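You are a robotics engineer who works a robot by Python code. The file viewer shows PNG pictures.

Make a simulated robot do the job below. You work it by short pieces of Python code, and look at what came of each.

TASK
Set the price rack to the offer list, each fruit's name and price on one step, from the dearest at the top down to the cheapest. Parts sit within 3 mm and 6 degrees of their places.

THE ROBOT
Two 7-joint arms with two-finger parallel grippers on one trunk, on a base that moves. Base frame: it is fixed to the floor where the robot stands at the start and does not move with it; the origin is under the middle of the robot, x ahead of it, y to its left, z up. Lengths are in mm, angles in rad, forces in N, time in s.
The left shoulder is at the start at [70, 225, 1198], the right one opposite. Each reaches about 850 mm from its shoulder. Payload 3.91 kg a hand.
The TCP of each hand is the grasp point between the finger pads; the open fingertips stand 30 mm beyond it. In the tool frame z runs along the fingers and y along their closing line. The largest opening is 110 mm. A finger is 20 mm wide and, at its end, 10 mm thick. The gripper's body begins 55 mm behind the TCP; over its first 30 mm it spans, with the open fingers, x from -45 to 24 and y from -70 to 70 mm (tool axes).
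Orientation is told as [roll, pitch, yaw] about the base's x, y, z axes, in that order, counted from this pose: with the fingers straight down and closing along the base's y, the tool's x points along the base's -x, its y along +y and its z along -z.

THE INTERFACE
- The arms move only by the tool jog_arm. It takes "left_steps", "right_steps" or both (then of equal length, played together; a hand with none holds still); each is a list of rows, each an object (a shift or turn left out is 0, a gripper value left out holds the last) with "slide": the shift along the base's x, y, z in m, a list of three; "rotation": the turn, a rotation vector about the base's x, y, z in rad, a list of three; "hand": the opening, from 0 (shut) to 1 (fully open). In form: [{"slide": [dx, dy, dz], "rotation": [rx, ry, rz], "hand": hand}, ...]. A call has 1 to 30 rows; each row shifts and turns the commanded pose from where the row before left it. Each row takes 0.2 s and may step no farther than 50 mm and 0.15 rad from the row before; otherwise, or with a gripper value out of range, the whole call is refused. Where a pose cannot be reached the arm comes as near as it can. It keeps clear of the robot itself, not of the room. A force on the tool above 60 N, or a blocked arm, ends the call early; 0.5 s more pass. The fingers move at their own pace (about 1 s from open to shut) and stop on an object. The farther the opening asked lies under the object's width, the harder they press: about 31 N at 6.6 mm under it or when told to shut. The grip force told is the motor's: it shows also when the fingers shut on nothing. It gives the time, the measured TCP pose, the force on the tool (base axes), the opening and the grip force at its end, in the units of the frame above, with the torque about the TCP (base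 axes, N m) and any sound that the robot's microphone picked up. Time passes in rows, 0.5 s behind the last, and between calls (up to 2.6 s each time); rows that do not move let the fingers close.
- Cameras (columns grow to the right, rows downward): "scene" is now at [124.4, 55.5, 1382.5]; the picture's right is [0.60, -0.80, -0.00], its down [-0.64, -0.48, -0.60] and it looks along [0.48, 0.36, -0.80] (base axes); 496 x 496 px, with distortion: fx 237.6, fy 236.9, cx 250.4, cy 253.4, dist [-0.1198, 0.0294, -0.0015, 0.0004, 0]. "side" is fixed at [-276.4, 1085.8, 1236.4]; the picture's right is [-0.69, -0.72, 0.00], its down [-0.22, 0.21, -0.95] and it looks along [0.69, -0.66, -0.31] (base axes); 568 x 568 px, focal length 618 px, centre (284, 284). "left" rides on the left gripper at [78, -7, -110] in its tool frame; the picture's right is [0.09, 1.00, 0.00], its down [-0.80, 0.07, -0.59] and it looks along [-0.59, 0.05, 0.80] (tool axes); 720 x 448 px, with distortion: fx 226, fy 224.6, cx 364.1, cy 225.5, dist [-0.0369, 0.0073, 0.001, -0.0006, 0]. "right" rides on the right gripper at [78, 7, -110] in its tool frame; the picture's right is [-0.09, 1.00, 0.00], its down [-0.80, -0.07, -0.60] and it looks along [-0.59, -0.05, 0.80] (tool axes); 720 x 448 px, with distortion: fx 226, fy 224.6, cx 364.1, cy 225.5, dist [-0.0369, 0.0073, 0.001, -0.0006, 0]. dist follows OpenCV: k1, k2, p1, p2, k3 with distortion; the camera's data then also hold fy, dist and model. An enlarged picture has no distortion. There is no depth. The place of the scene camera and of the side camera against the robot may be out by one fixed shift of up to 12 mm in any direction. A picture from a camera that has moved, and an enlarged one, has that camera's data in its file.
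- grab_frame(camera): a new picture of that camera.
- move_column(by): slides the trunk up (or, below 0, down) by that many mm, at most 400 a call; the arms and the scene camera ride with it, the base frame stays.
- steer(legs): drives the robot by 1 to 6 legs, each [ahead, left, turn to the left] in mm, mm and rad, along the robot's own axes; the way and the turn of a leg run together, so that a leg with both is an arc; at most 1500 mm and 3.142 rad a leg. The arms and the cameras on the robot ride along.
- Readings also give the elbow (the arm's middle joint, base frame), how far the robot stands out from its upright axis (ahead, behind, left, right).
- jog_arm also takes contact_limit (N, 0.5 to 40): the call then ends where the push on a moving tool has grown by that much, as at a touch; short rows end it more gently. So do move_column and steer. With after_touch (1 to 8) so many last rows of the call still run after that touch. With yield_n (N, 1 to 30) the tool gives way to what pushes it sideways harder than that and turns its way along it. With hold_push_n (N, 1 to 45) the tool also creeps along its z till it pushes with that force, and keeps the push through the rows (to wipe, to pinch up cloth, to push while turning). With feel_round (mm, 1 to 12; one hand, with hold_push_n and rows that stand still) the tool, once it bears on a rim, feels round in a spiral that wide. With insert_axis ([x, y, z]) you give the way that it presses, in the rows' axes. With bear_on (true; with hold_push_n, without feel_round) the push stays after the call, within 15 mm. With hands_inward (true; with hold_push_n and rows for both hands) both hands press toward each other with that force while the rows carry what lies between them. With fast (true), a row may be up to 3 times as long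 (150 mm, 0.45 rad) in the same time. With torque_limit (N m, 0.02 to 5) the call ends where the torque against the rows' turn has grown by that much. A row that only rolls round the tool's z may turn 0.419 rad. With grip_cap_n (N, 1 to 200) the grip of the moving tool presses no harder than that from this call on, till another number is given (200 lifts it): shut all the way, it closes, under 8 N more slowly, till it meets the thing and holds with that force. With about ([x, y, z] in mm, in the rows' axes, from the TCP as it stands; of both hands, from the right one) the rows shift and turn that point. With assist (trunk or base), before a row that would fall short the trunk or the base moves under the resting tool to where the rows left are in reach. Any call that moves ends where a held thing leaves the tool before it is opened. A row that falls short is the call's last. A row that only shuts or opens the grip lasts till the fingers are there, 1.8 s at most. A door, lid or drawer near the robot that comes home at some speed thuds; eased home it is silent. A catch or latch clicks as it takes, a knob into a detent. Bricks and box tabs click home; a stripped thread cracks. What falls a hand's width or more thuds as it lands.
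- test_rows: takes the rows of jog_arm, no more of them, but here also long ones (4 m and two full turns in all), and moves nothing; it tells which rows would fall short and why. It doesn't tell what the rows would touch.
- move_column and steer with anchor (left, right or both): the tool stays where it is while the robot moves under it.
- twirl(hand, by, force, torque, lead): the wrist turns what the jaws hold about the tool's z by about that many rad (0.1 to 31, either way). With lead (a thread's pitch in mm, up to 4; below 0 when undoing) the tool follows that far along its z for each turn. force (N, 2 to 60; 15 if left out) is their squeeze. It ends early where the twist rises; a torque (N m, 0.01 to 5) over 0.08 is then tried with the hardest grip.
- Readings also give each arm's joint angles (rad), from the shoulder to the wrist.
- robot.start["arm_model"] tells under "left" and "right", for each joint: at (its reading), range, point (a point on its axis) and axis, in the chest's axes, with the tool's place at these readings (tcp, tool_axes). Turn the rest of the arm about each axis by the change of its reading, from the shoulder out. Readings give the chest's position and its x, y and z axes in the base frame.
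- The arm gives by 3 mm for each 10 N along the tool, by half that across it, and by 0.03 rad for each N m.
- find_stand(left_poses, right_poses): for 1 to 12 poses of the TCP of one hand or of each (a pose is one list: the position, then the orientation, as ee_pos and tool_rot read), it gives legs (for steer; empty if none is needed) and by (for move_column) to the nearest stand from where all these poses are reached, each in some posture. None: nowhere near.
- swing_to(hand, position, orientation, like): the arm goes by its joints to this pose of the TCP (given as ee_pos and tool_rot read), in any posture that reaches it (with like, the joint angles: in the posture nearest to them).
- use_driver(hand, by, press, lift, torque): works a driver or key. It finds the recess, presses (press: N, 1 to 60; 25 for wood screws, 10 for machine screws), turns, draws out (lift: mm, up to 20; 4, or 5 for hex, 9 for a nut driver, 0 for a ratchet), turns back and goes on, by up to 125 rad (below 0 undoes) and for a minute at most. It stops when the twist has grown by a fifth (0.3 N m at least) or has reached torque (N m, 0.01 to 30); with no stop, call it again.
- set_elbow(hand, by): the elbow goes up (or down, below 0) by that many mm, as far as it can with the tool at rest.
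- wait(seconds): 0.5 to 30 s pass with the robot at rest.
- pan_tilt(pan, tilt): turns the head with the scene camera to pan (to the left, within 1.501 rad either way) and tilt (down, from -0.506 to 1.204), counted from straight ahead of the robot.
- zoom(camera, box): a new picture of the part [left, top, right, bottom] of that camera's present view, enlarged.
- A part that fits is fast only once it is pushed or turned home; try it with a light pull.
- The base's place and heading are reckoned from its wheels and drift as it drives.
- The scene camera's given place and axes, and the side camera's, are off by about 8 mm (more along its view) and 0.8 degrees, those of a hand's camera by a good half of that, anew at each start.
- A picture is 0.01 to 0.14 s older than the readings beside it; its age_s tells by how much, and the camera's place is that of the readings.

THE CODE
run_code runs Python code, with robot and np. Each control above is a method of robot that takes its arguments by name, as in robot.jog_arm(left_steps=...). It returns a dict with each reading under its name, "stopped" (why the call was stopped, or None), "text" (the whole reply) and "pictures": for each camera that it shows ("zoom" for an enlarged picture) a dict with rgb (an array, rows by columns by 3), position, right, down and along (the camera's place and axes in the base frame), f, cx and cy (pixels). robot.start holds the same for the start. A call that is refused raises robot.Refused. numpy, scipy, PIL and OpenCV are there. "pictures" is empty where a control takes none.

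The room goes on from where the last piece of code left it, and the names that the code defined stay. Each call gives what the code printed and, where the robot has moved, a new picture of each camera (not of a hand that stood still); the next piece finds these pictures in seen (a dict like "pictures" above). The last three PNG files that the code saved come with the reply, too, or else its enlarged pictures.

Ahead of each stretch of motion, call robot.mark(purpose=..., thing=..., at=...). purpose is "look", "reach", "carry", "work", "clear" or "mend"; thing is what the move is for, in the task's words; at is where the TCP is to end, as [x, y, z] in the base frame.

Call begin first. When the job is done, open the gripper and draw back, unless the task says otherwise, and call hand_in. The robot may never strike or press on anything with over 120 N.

Request:
begin()

```text
The code runs in /workdir/runs/start0.
clock: 0.0
left_ee_pos: [347.6, 526.4, 1201.6]
left_tool_rot: [-0.002, 0.003, 0.0]
left_ft_force: [0.5, 0.5, 1.3]
left_torque: [-0.01, 0.04, 0.0]
left_finger_gap: 109.8
left_gripper_force: 0.0
left_joint angles: [0.084, 2.519, -0.225, 1.588, -1.463, 0.941, 1.485]
left_elbow: [72.2, 405.1, 1441.9]
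right_ee_pos: [442.3, 22.7, 1201.0]
right_tool_rot: [0.0, 0.002, -0.001]
right_ft_force: [0.5, -0.7, -0.4]
right_torque: [0.01, 0.01, 0.02]
right_finger_gap: 109.9
right_gripper_force: 0.0
right_joint angles: [2.801, -0.038, -2.323, 1.583, -0.684, 1.216, -3.0]
right_elbow: [184.1, -199.9, 1474.4]
trunk travel left (down, up): [-693.0, 247.0]
robot x, y, heading: [-0.3, -0.4, -0.001]
stands out: [488.0, 265.0, 597.0, 287.0]
chest position: [2.9, 3.2, 1197.6]
chest axes: [[1.0, 0.0, -0.0029], [0.0, 1.0, -0.0021], [0.0029, 0.0021, 1.0]]
head pan, tilt: [0.642, 0.923]
at 0 s; pictures: scene, right, left, side
```

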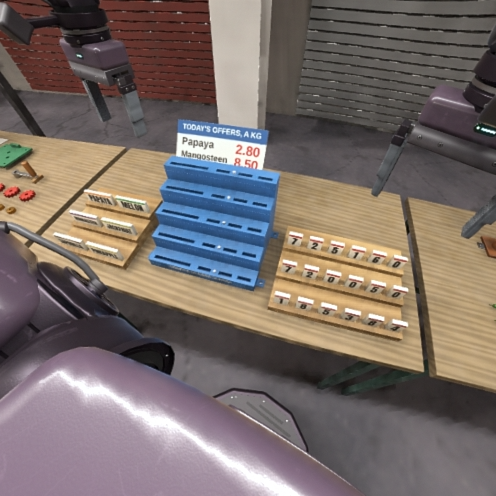

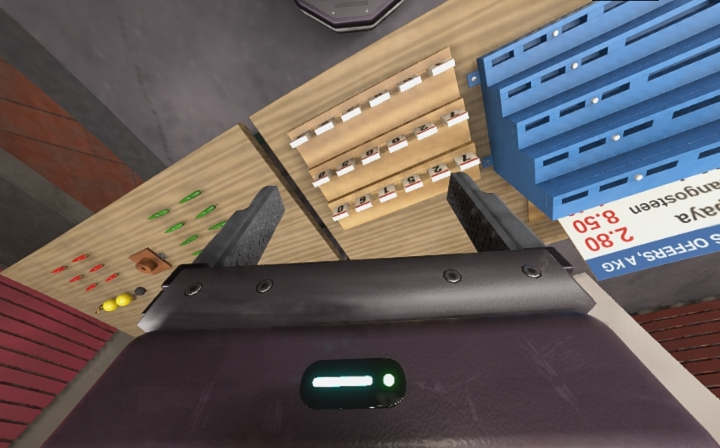

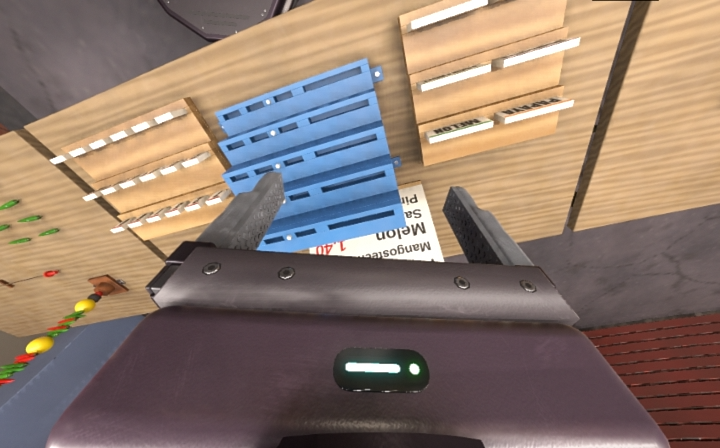

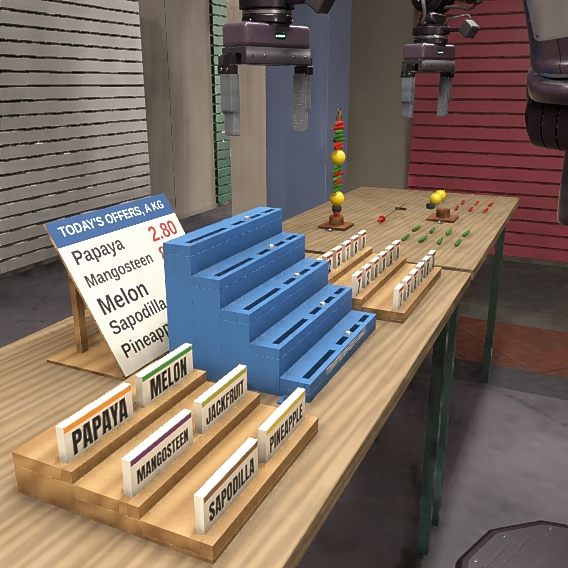

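```python
import os, json
from PIL import Image
print(os.getcwd())
for k,v in robot.start.items():
    if k not in('pictures','text'): print(k, v)
for k,v in robot.start['pictures'].items():
    print(k,{a:b for a,b in v.items() if a!='rgb'})
def sv(p,name,s=1):
    im=Image.fromarray(np.asarray(p['rgb']).astype('uint8'))
    if s!=1: im=im.resize((int(im.width*s),int(im.height*s)),Image.LANCZOS)
    im.save(name)
Z={}
def zm(cam,box,name):
    r=robot.zoom(camera=cam,box=box); p=r['pictures']['zoom']; Z[name]=p; sv(p,name+'.png'); return p
p=zm('scene',[140,110,290,260+40],'a')
print({a:b for a,b in p.items() if a!='rgb'},p['rgb'].shape)
zm('scene',[260,210,420,350],'b')
zm('side',[30,180,230,390],'c')
```

```text
/workdir/runs/start0
stopped None
clock 0.0
left_ee_pos [347.6, 526.4, 1201.6]
left_tool_rot [-0.002, 0.003, 0.0]
left_ft_force [0.5, 0.5, 1.3]
left_torque [-0.01, 0.04, 0.0]
left_finger_gap 109.8
left_gripper_force 0.0
left_joint angles [0.084, 2.519, -0.225, 1.588, -1.463, 0.941, 1.485]
left_elbow [72.2, 405.1, 1441.9]
right_ee_pos [442.3, 22.7, 1201.0]
right_tool_rot [0.0, 0.002, -0.001]
right_ft_force [0.5, -0.7, -0.4]
right_torque [0.01, 0.01, 0.02]
right_finger_gap 109.9
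right_gripper_force 0.0
right_joint angles [2.801, -0.038, -2.323, 1.583, -0.684, 1.216, -3.0]
right_elbow [184.1, -199.9, 1474.4]
trunk travel left (down, up) [-693.0, 247.0]
robot x, y, heading [-0.3, -0.4, -0.001]
stands out [488.0, 265.0, 597.0, 287.0]
chest position [2.9, 3.2, 1197.6]
chest axes [[1.0, 0.0, -0.0029], [0.0, 1.0, -0.0021], [0.0029, 0.0021, 1.0]]
head pan, tilt [0.642, 0.923]
arm_model {'left': {'at': [0.08395, 2.51834, -0.22515, 1.58808, -1.46328, 0.94038, 1.48562], 'range': [[-1.15192, 2.96706], [-0.40143, 2.56563], [-2.56563, 2.56563], [0.03491, 2.51327], [-1.46608, 1.46608], [-2.00713, 2.00713], [-3.00197, 3.00197]], 'point': [[66.5, 152.5, 0.7], [66.5, 222.5, 0.9], [60.2, 274.8, 73.8], [65.0, 400.7, 243.0], [344.2, 461.2, 242.4], [339.3, 521.7, 198.4], [339.5, 521.8, 143.4]], 'axis': [[0.0, -1.0, -0.0021], [0.9962, -0.0002, 0.0867], [0.0704, -0.582, -0.8101], [-0.173, 0.7927, -0.5845], [0.0534, -0.585, -0.8093], [-0.9964, -0.0851, -0.0043], [-0.004, -0.0028, 1.0]], 'slides': [False, False, False, False, False, False, False], 'tcp': [340.0, 522.2, 8.4], 'tool_axes': [[-1.0, -0.0001, -0.004], [-0.0001, 1.0, 0.0028], [0.004, 0.0028, -1.0]]}, 'right': {'at': [2.80108, -0.0391, -2.32356, 1.58301, -0.68452, 1.21667, -3.00022], 'range': [[-1.15192, 2.96706], [-0.40143, 2.56563], [-2.56563, 2.56563], [0.03491, 2.51327], [-1.46608, 1.46608], [-2.00713, 2.00713], [-3.00197, 3.00197]], 'point': [[66.5, -157.5, 0.1], [66.5, -227.5, -0.1], [96.3, -224.2, 84.8], [178.5, -201.8, 277.8], [365.2, 7.0, 221.5], [435.0, 17.0, 195.9], [435.3, 17.1, 140.9]], 'axis': [[0.0, -1.0, -0.0021], [0.9436, 0.0007, -0.3312], [0.3309, 0.037, 0.9429], [-0.6975, 0.6826, 0.218], [0.3387, 0.046, 0.9398], [-0.1411, 0.99, 0.0024], [0.005, 0.0032, -1.0]], 'slides': [False, False, False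, False, False, False, False], 'tcp': [435.9, 17.6, 5.9], 'tool_axes': [[-1.0, -0.0002, -0.005], [-0.0002, 1.0, 0.0032], [0.005, 0.0032, -1.0]]}}
scene {'position': array([ 124.4,   55.5, 1382.5]), 'right': array([ 5.991e-01, -8.007e-01, -1.000e-04]), 'down': array([-0.6402, -0.479 , -0.6007]), 'along': array([ 0.4809,  0.3599, -0.7995]), 'f': 237.6, 'cx': 250.4, 'cy': 253.4, 'fy': 236.9, 'dist': array([-0.1198,  0.0294, -0.0015,  0.0004,  0.    ]), 'model': 'radial', 'age_s': 0.021}
right {'position': array([ 365.2,   30.2, 1311.1]), 'right': array([ 0.088 ,  0.9961, -0.0011]), 'down': array([ 0.8017, -0.0702,  0.5935]), 'along': array([ 0.5911, -0.0532, -0.8049]), 'f': 226.0, 'cx': 364.1, 'cy': 225.5, 'fy': 224.6, 'dist': array([-0.0369,  0.0073,  0.001 , -0.0006,  0.    ]), 'model': 'radial', 'age_s': 0.022}
left {'position': array([ 269.5,  520.9, 1311.1]), 'right': array([-0.088 ,  0.9961, -0.0015]), 'down': array([0.8026, 0.0717, 0.5922]), 'along': array([ 0.59  ,  0.0509, -0.8058]), 'f': 226.0, 'cx': 364.1, 'cy': 225.5, 'fy': 224.6, 'dist': array([-0.0369,  0.0073,  0.001 , -0.0006,  0.    ]), 'model': 'radial', 'age_s': 0.037}
side {'position': array([-276.4, 1085.8, 1236.4]), 'right': array([-0.69  , -0.7238,  0.    ]), 'down': array([-0.2221,  0.2118, -0.9517]), 'along': array([ 0.6888, -0.6567, -0.3069]), 'f': 617.9, 'cx': 284.0, 'cy': 284.0, 'age_s': 0.025}
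{'position': array([ 124.4,   55.5, 1382.5]), 'right': array([ 5.991e-01, -8.007e-01, -1.000e-04]), 'down': array([-0.6402, -0.479 , -0.6007]), 'along': array([ 0.4809,  0.3599, -0.7995]), 'f': 583.7, 'cx': 342.2, 'cy': 377.1, 'age_s': 0.021} (496, 496, 3)
at 0 s; pictures: a.png, b.png, c.png
```

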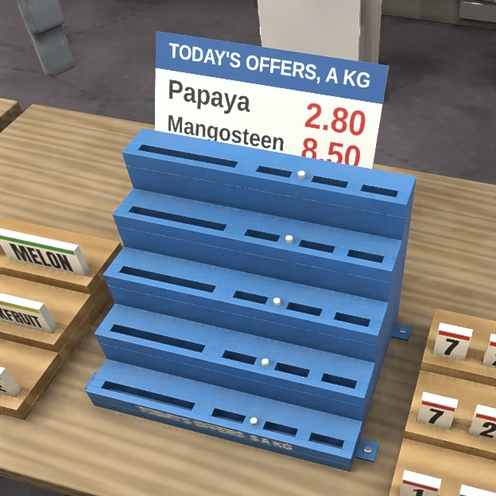

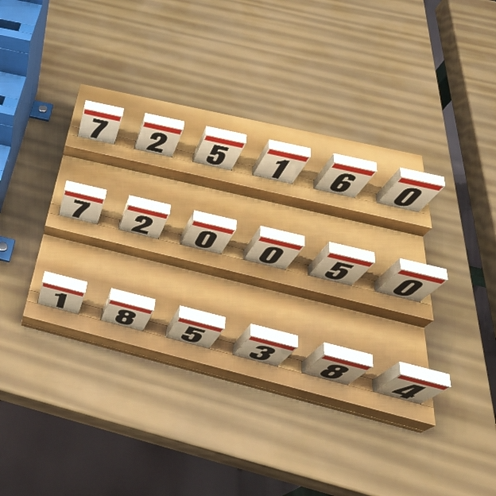

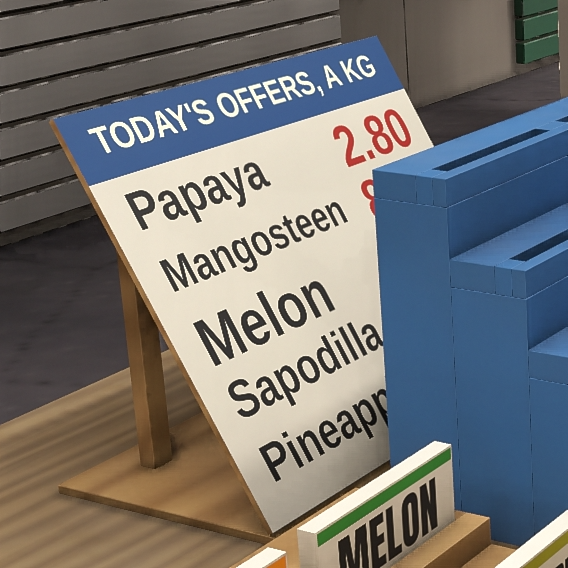

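```python
zm('left',[280,160,460,280],'a')
zm('right',[520,150,720,290],'b')
zm('scene',[40,170,180,280],'c')
```

```text
at 0 s; pictures: a.png, b.png, c.png
```

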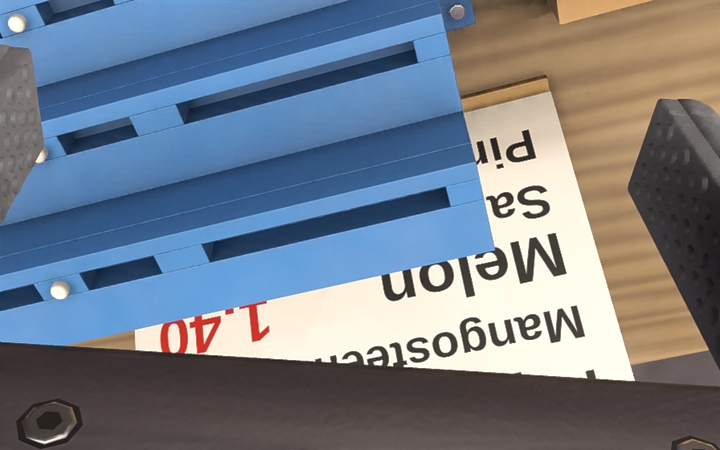

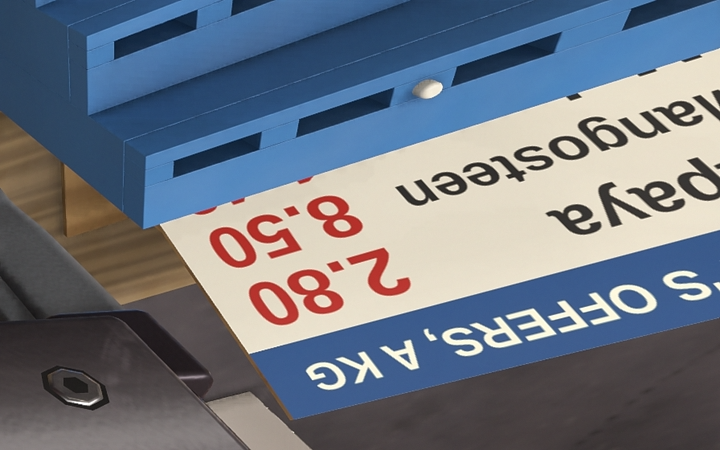

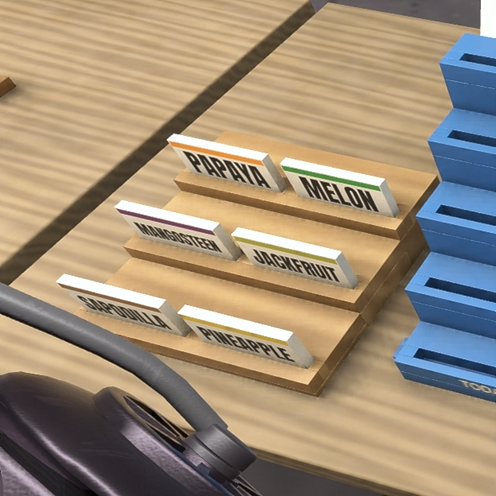

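```python
import cv2
from scipy.spatial.transform import Rotation as Rot
from scipy.optimize import least_squares
from PIL import ImageDraw
def KD(p):
    K=np.array([[p['f'],0,p['cx']],[0,p.get('fy',p['f']),p['cy']],[0,0,1.]])
    d=np.array(p.get('dist',np.zeros(5)),float)
    return K,d
def camR(p):
    M=np.array([p['right'],p['down'],p['along']],float)
    u,s,vt=np.linalg.svd(M); return u@vt
def ray(p,uv):
    K,d=KD(p)
    x=cv2.undistortPointsIter(np.array([[uv]],float),K,d,None,None,(3,50,1e-9))[0,0]
    v=camR(p).T@np.array([x[0],x[1],1]); return np.array(p['position'],float),v/np.linalg.norm(v)
def proj(p,X):
    K,d=KD(p); X=np.atleast_2d(np.array(X,float))
    Xc=(X-np.array(p['position']))@camR(p).T
    return cv2.projectPoints(Xc,np.zeros(3),np.zeros(3),K,d)[0][:,0]
def tri(*obs):
    A=np.zeros((3,3));b=np.zeros(3);rs=[ray(p,uv) for p,uv in obs]
    for o,v in rs:
        M=np.eye(3)-np.outer(v,v);A+=M;b+=M@o
    X=np.linalg.solve(A,b)
    return X,[round(float(np.linalg.norm(np.cross(X-o,v))),1) for o,v in rs]
def onz(p,uv,z):
    o,v=ray(p,uv); return o+v*(z-o[2])/v[2]
P0=robot.start['pictures']
np.set_printoptions(precision=2,suppress=True,linewidth=160)
S,SD,L,R_=P0['scene'],P0['side'],P0['left'],P0['right']
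print('dot top',tri((S,(233,172)),(SD,(250,212)),(L,(289,238)),(R_,(640,177))))
print('dot bot',tri((S,(218,273)),(SD,(349,332)),(L,(268,102)),(R_,(556,33))))
zm('scene',[145,145,225,225],'s1')
zm('scene',[210,155,290,235],'s2')
zm('scene',[140,210,220,290],'s3')
zm('scene',[205,215,285,295],'s4')
zm('side',[155,195,275,315],'d1')
zm('side',[230,195,350,315],'d2')
zm('side',[245,280,385,420],'d3')
zm('left',[205,50,405,174],'l1')
zm('left',[215,135,415,259],'l2')
zm('right',[460,0,660,124],'r1')
zm('right',[480,100,680,224],'r2')
for n in ['s1','s2','s3']: sv(Z[n],n+'.png',2)
```

```text
dot top (array([ 521.86,  410.39, 1024.45]), [1.7, 6.0, 7.7, 3.9])
dot bot (array([346.71, 340.79, 837.25]), [8.5, 2.8, 5.4, 5.2])
at 0 s; pictures: s1.png, s2.png, s3.png
```

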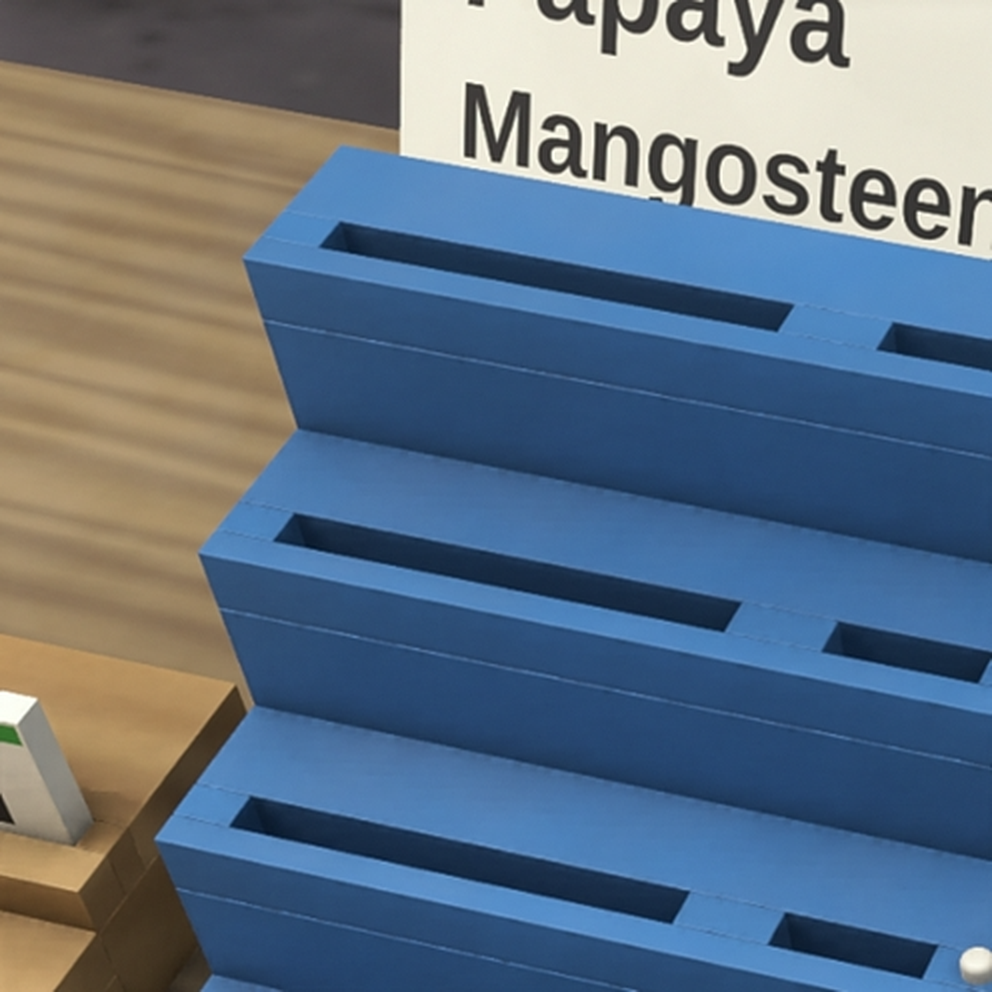

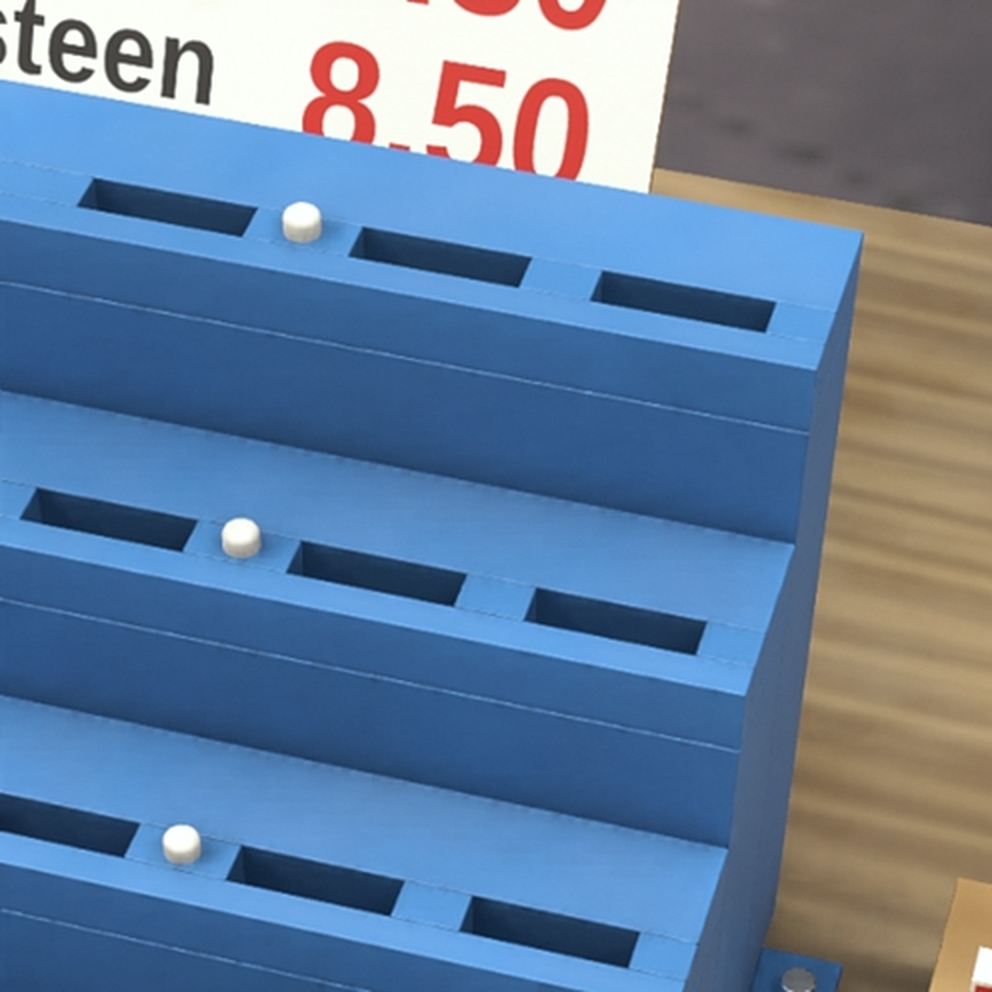

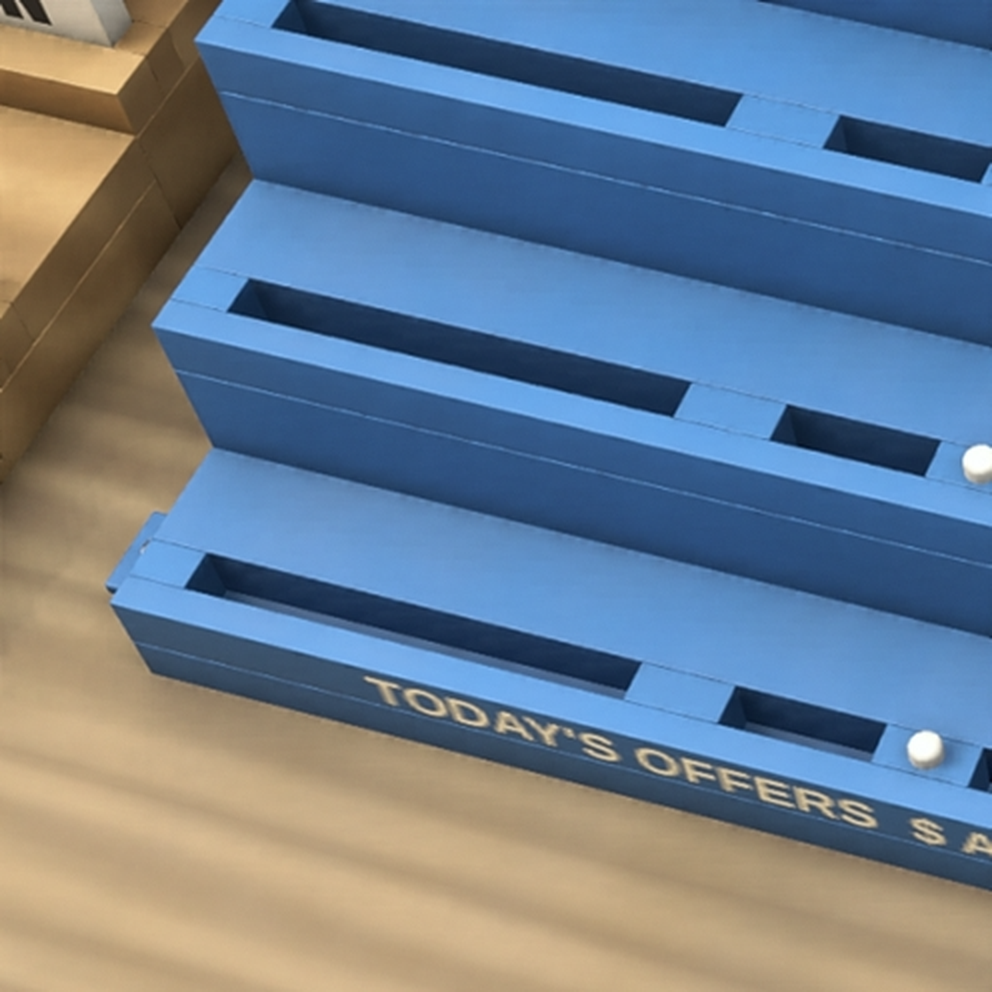

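```python
for n in ['s4','l1','l2']: sv(Z[n],n+'.png',2)
```

```text
at 0 s; pictures: s4.png, l1.png, l2.png
```

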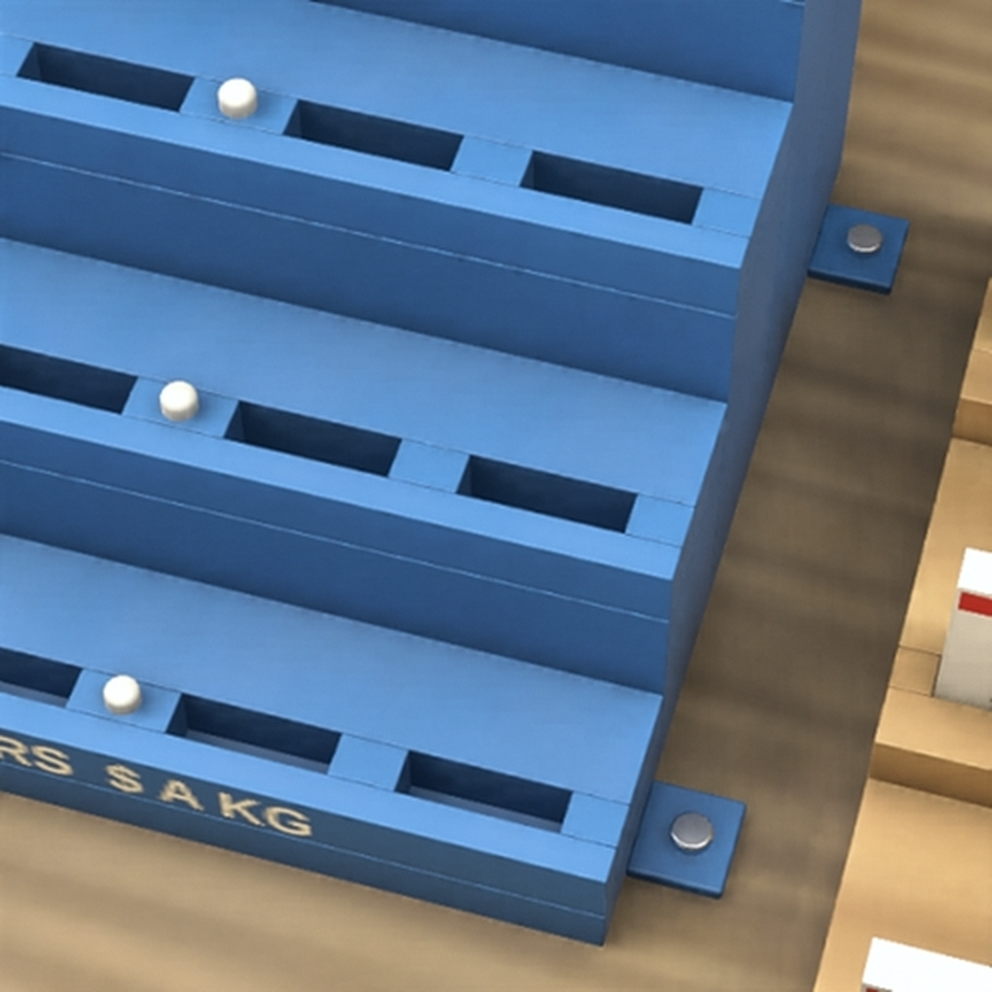

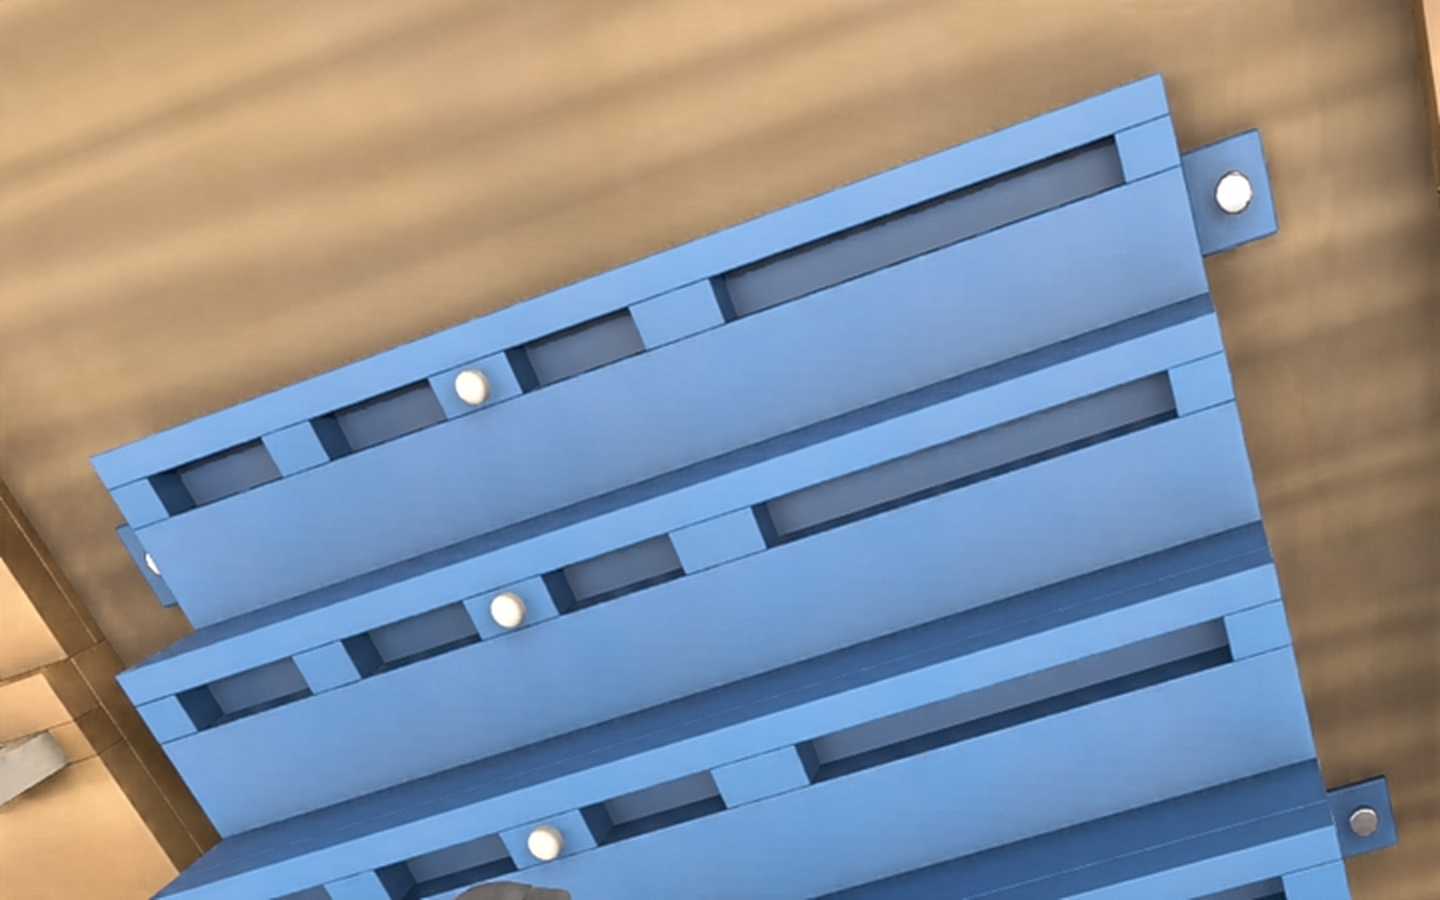

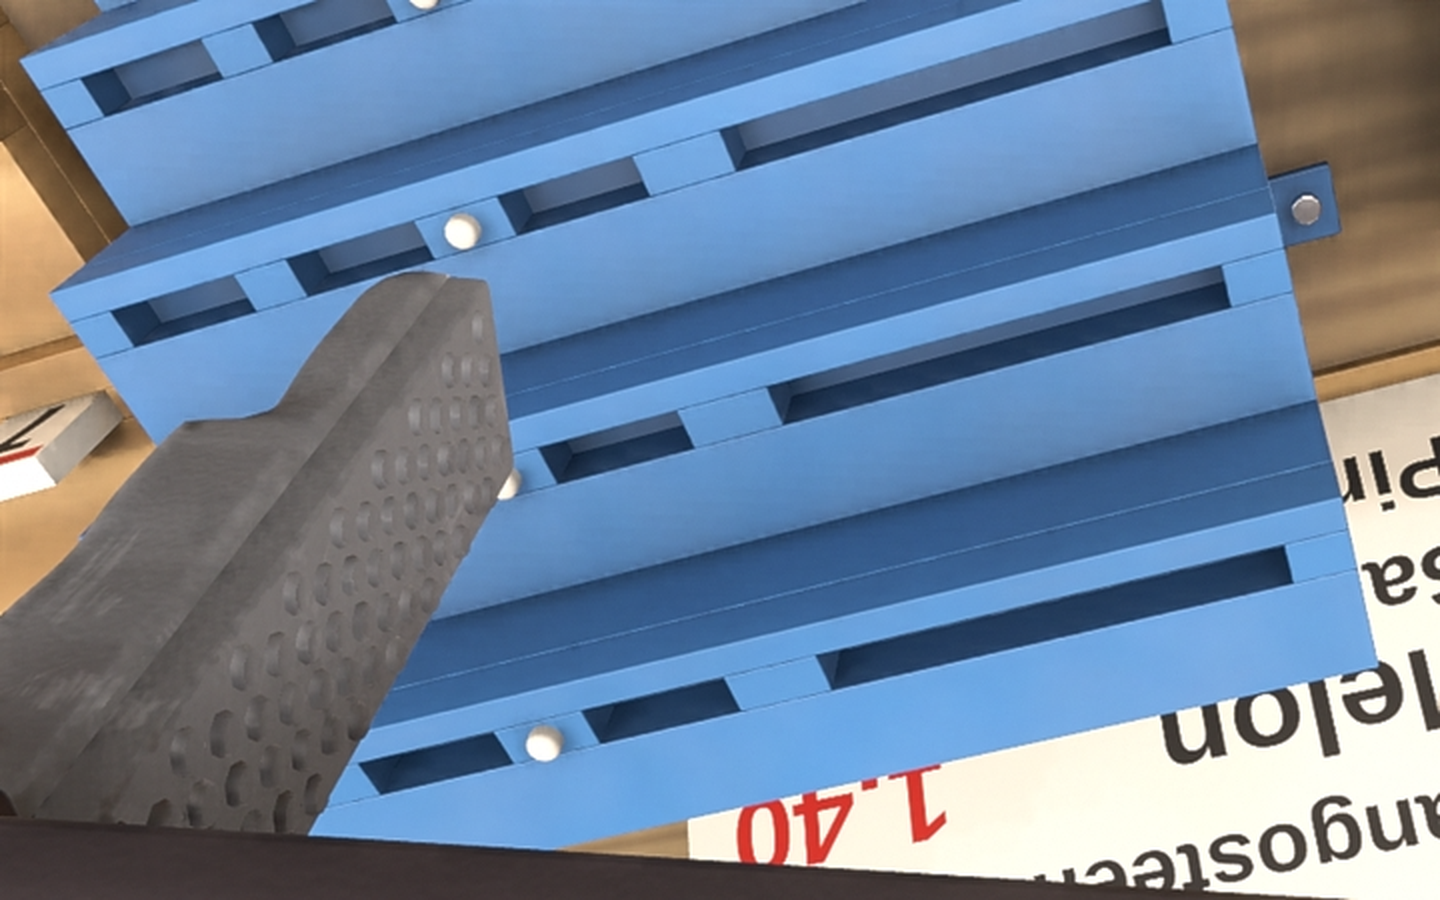

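```python
for n in ['r1','r2']: sv(Z[n],n+'.png',2)
```

```text
at 0 s; pictures: r1.png, r2.png
```

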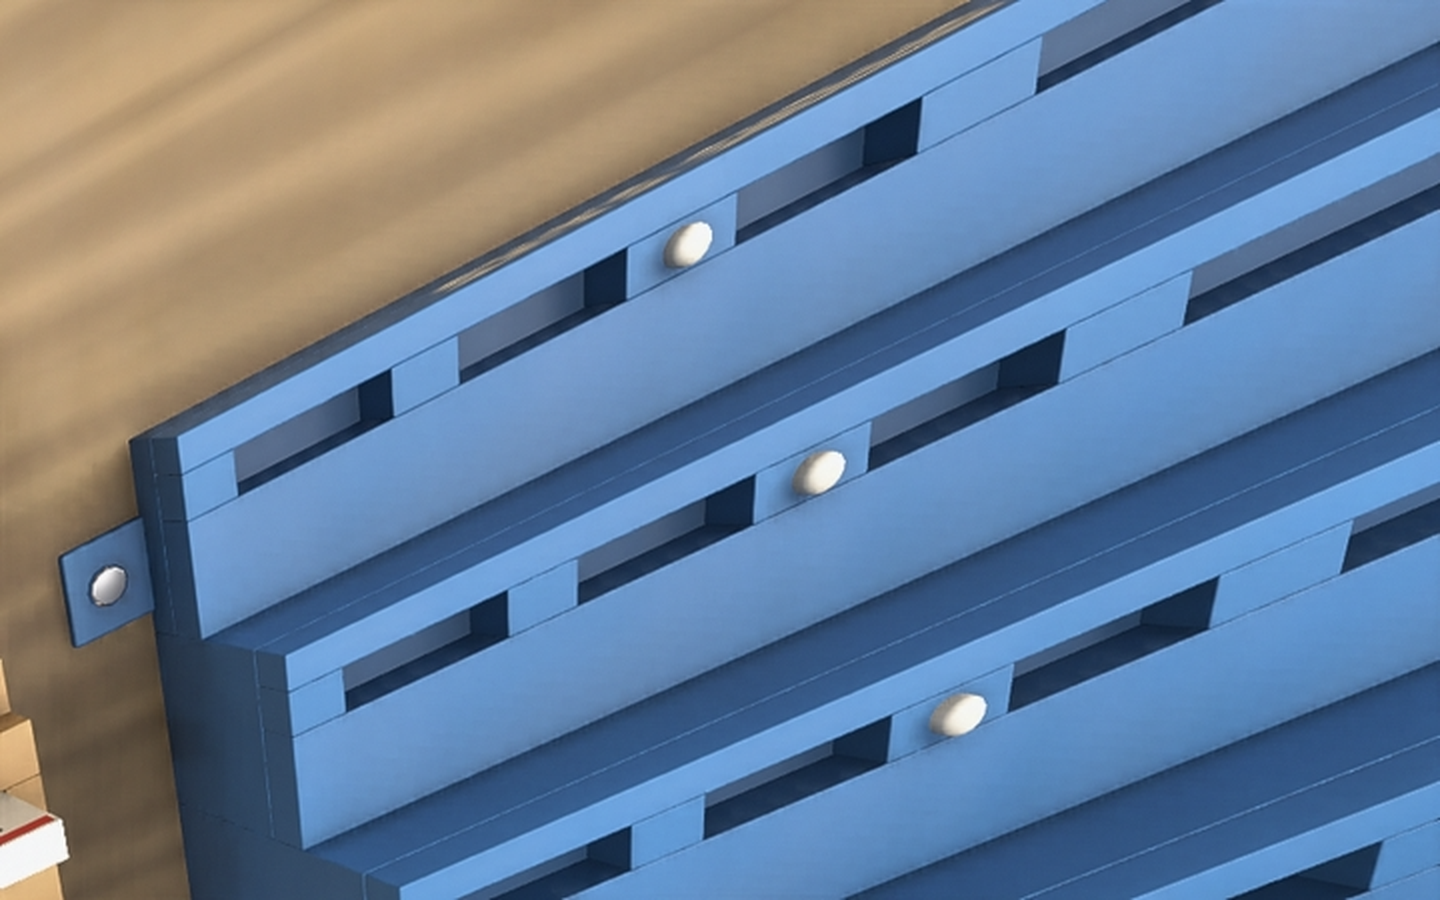

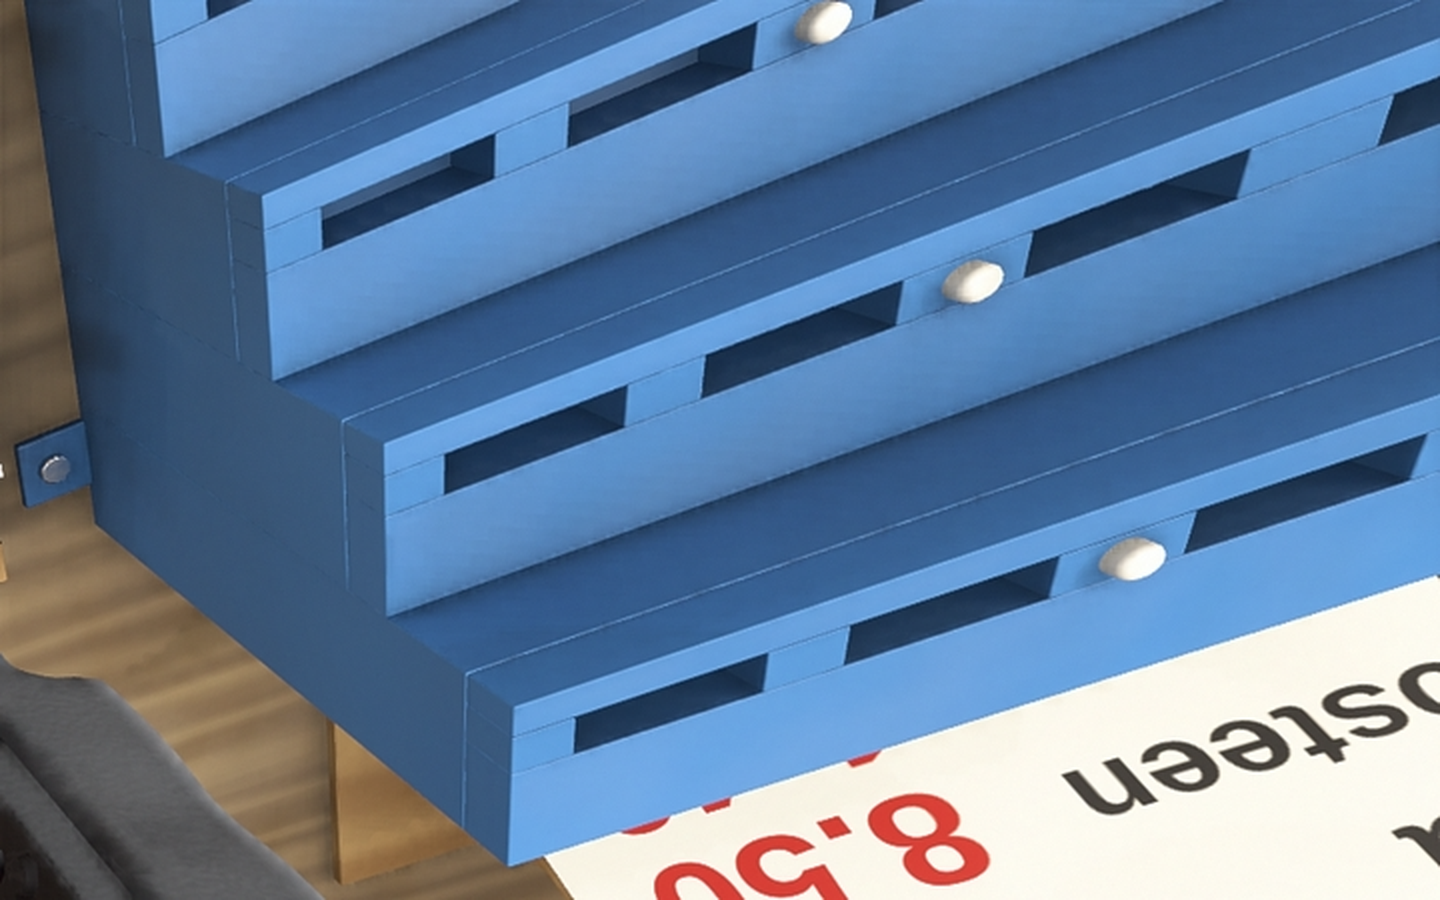

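```python
for n in ['d1','d2','d3']: sv(Z[n],n+'.png',2)
```

```text
at 0 s; pictures: d1.png, d2.png, d3.png
```

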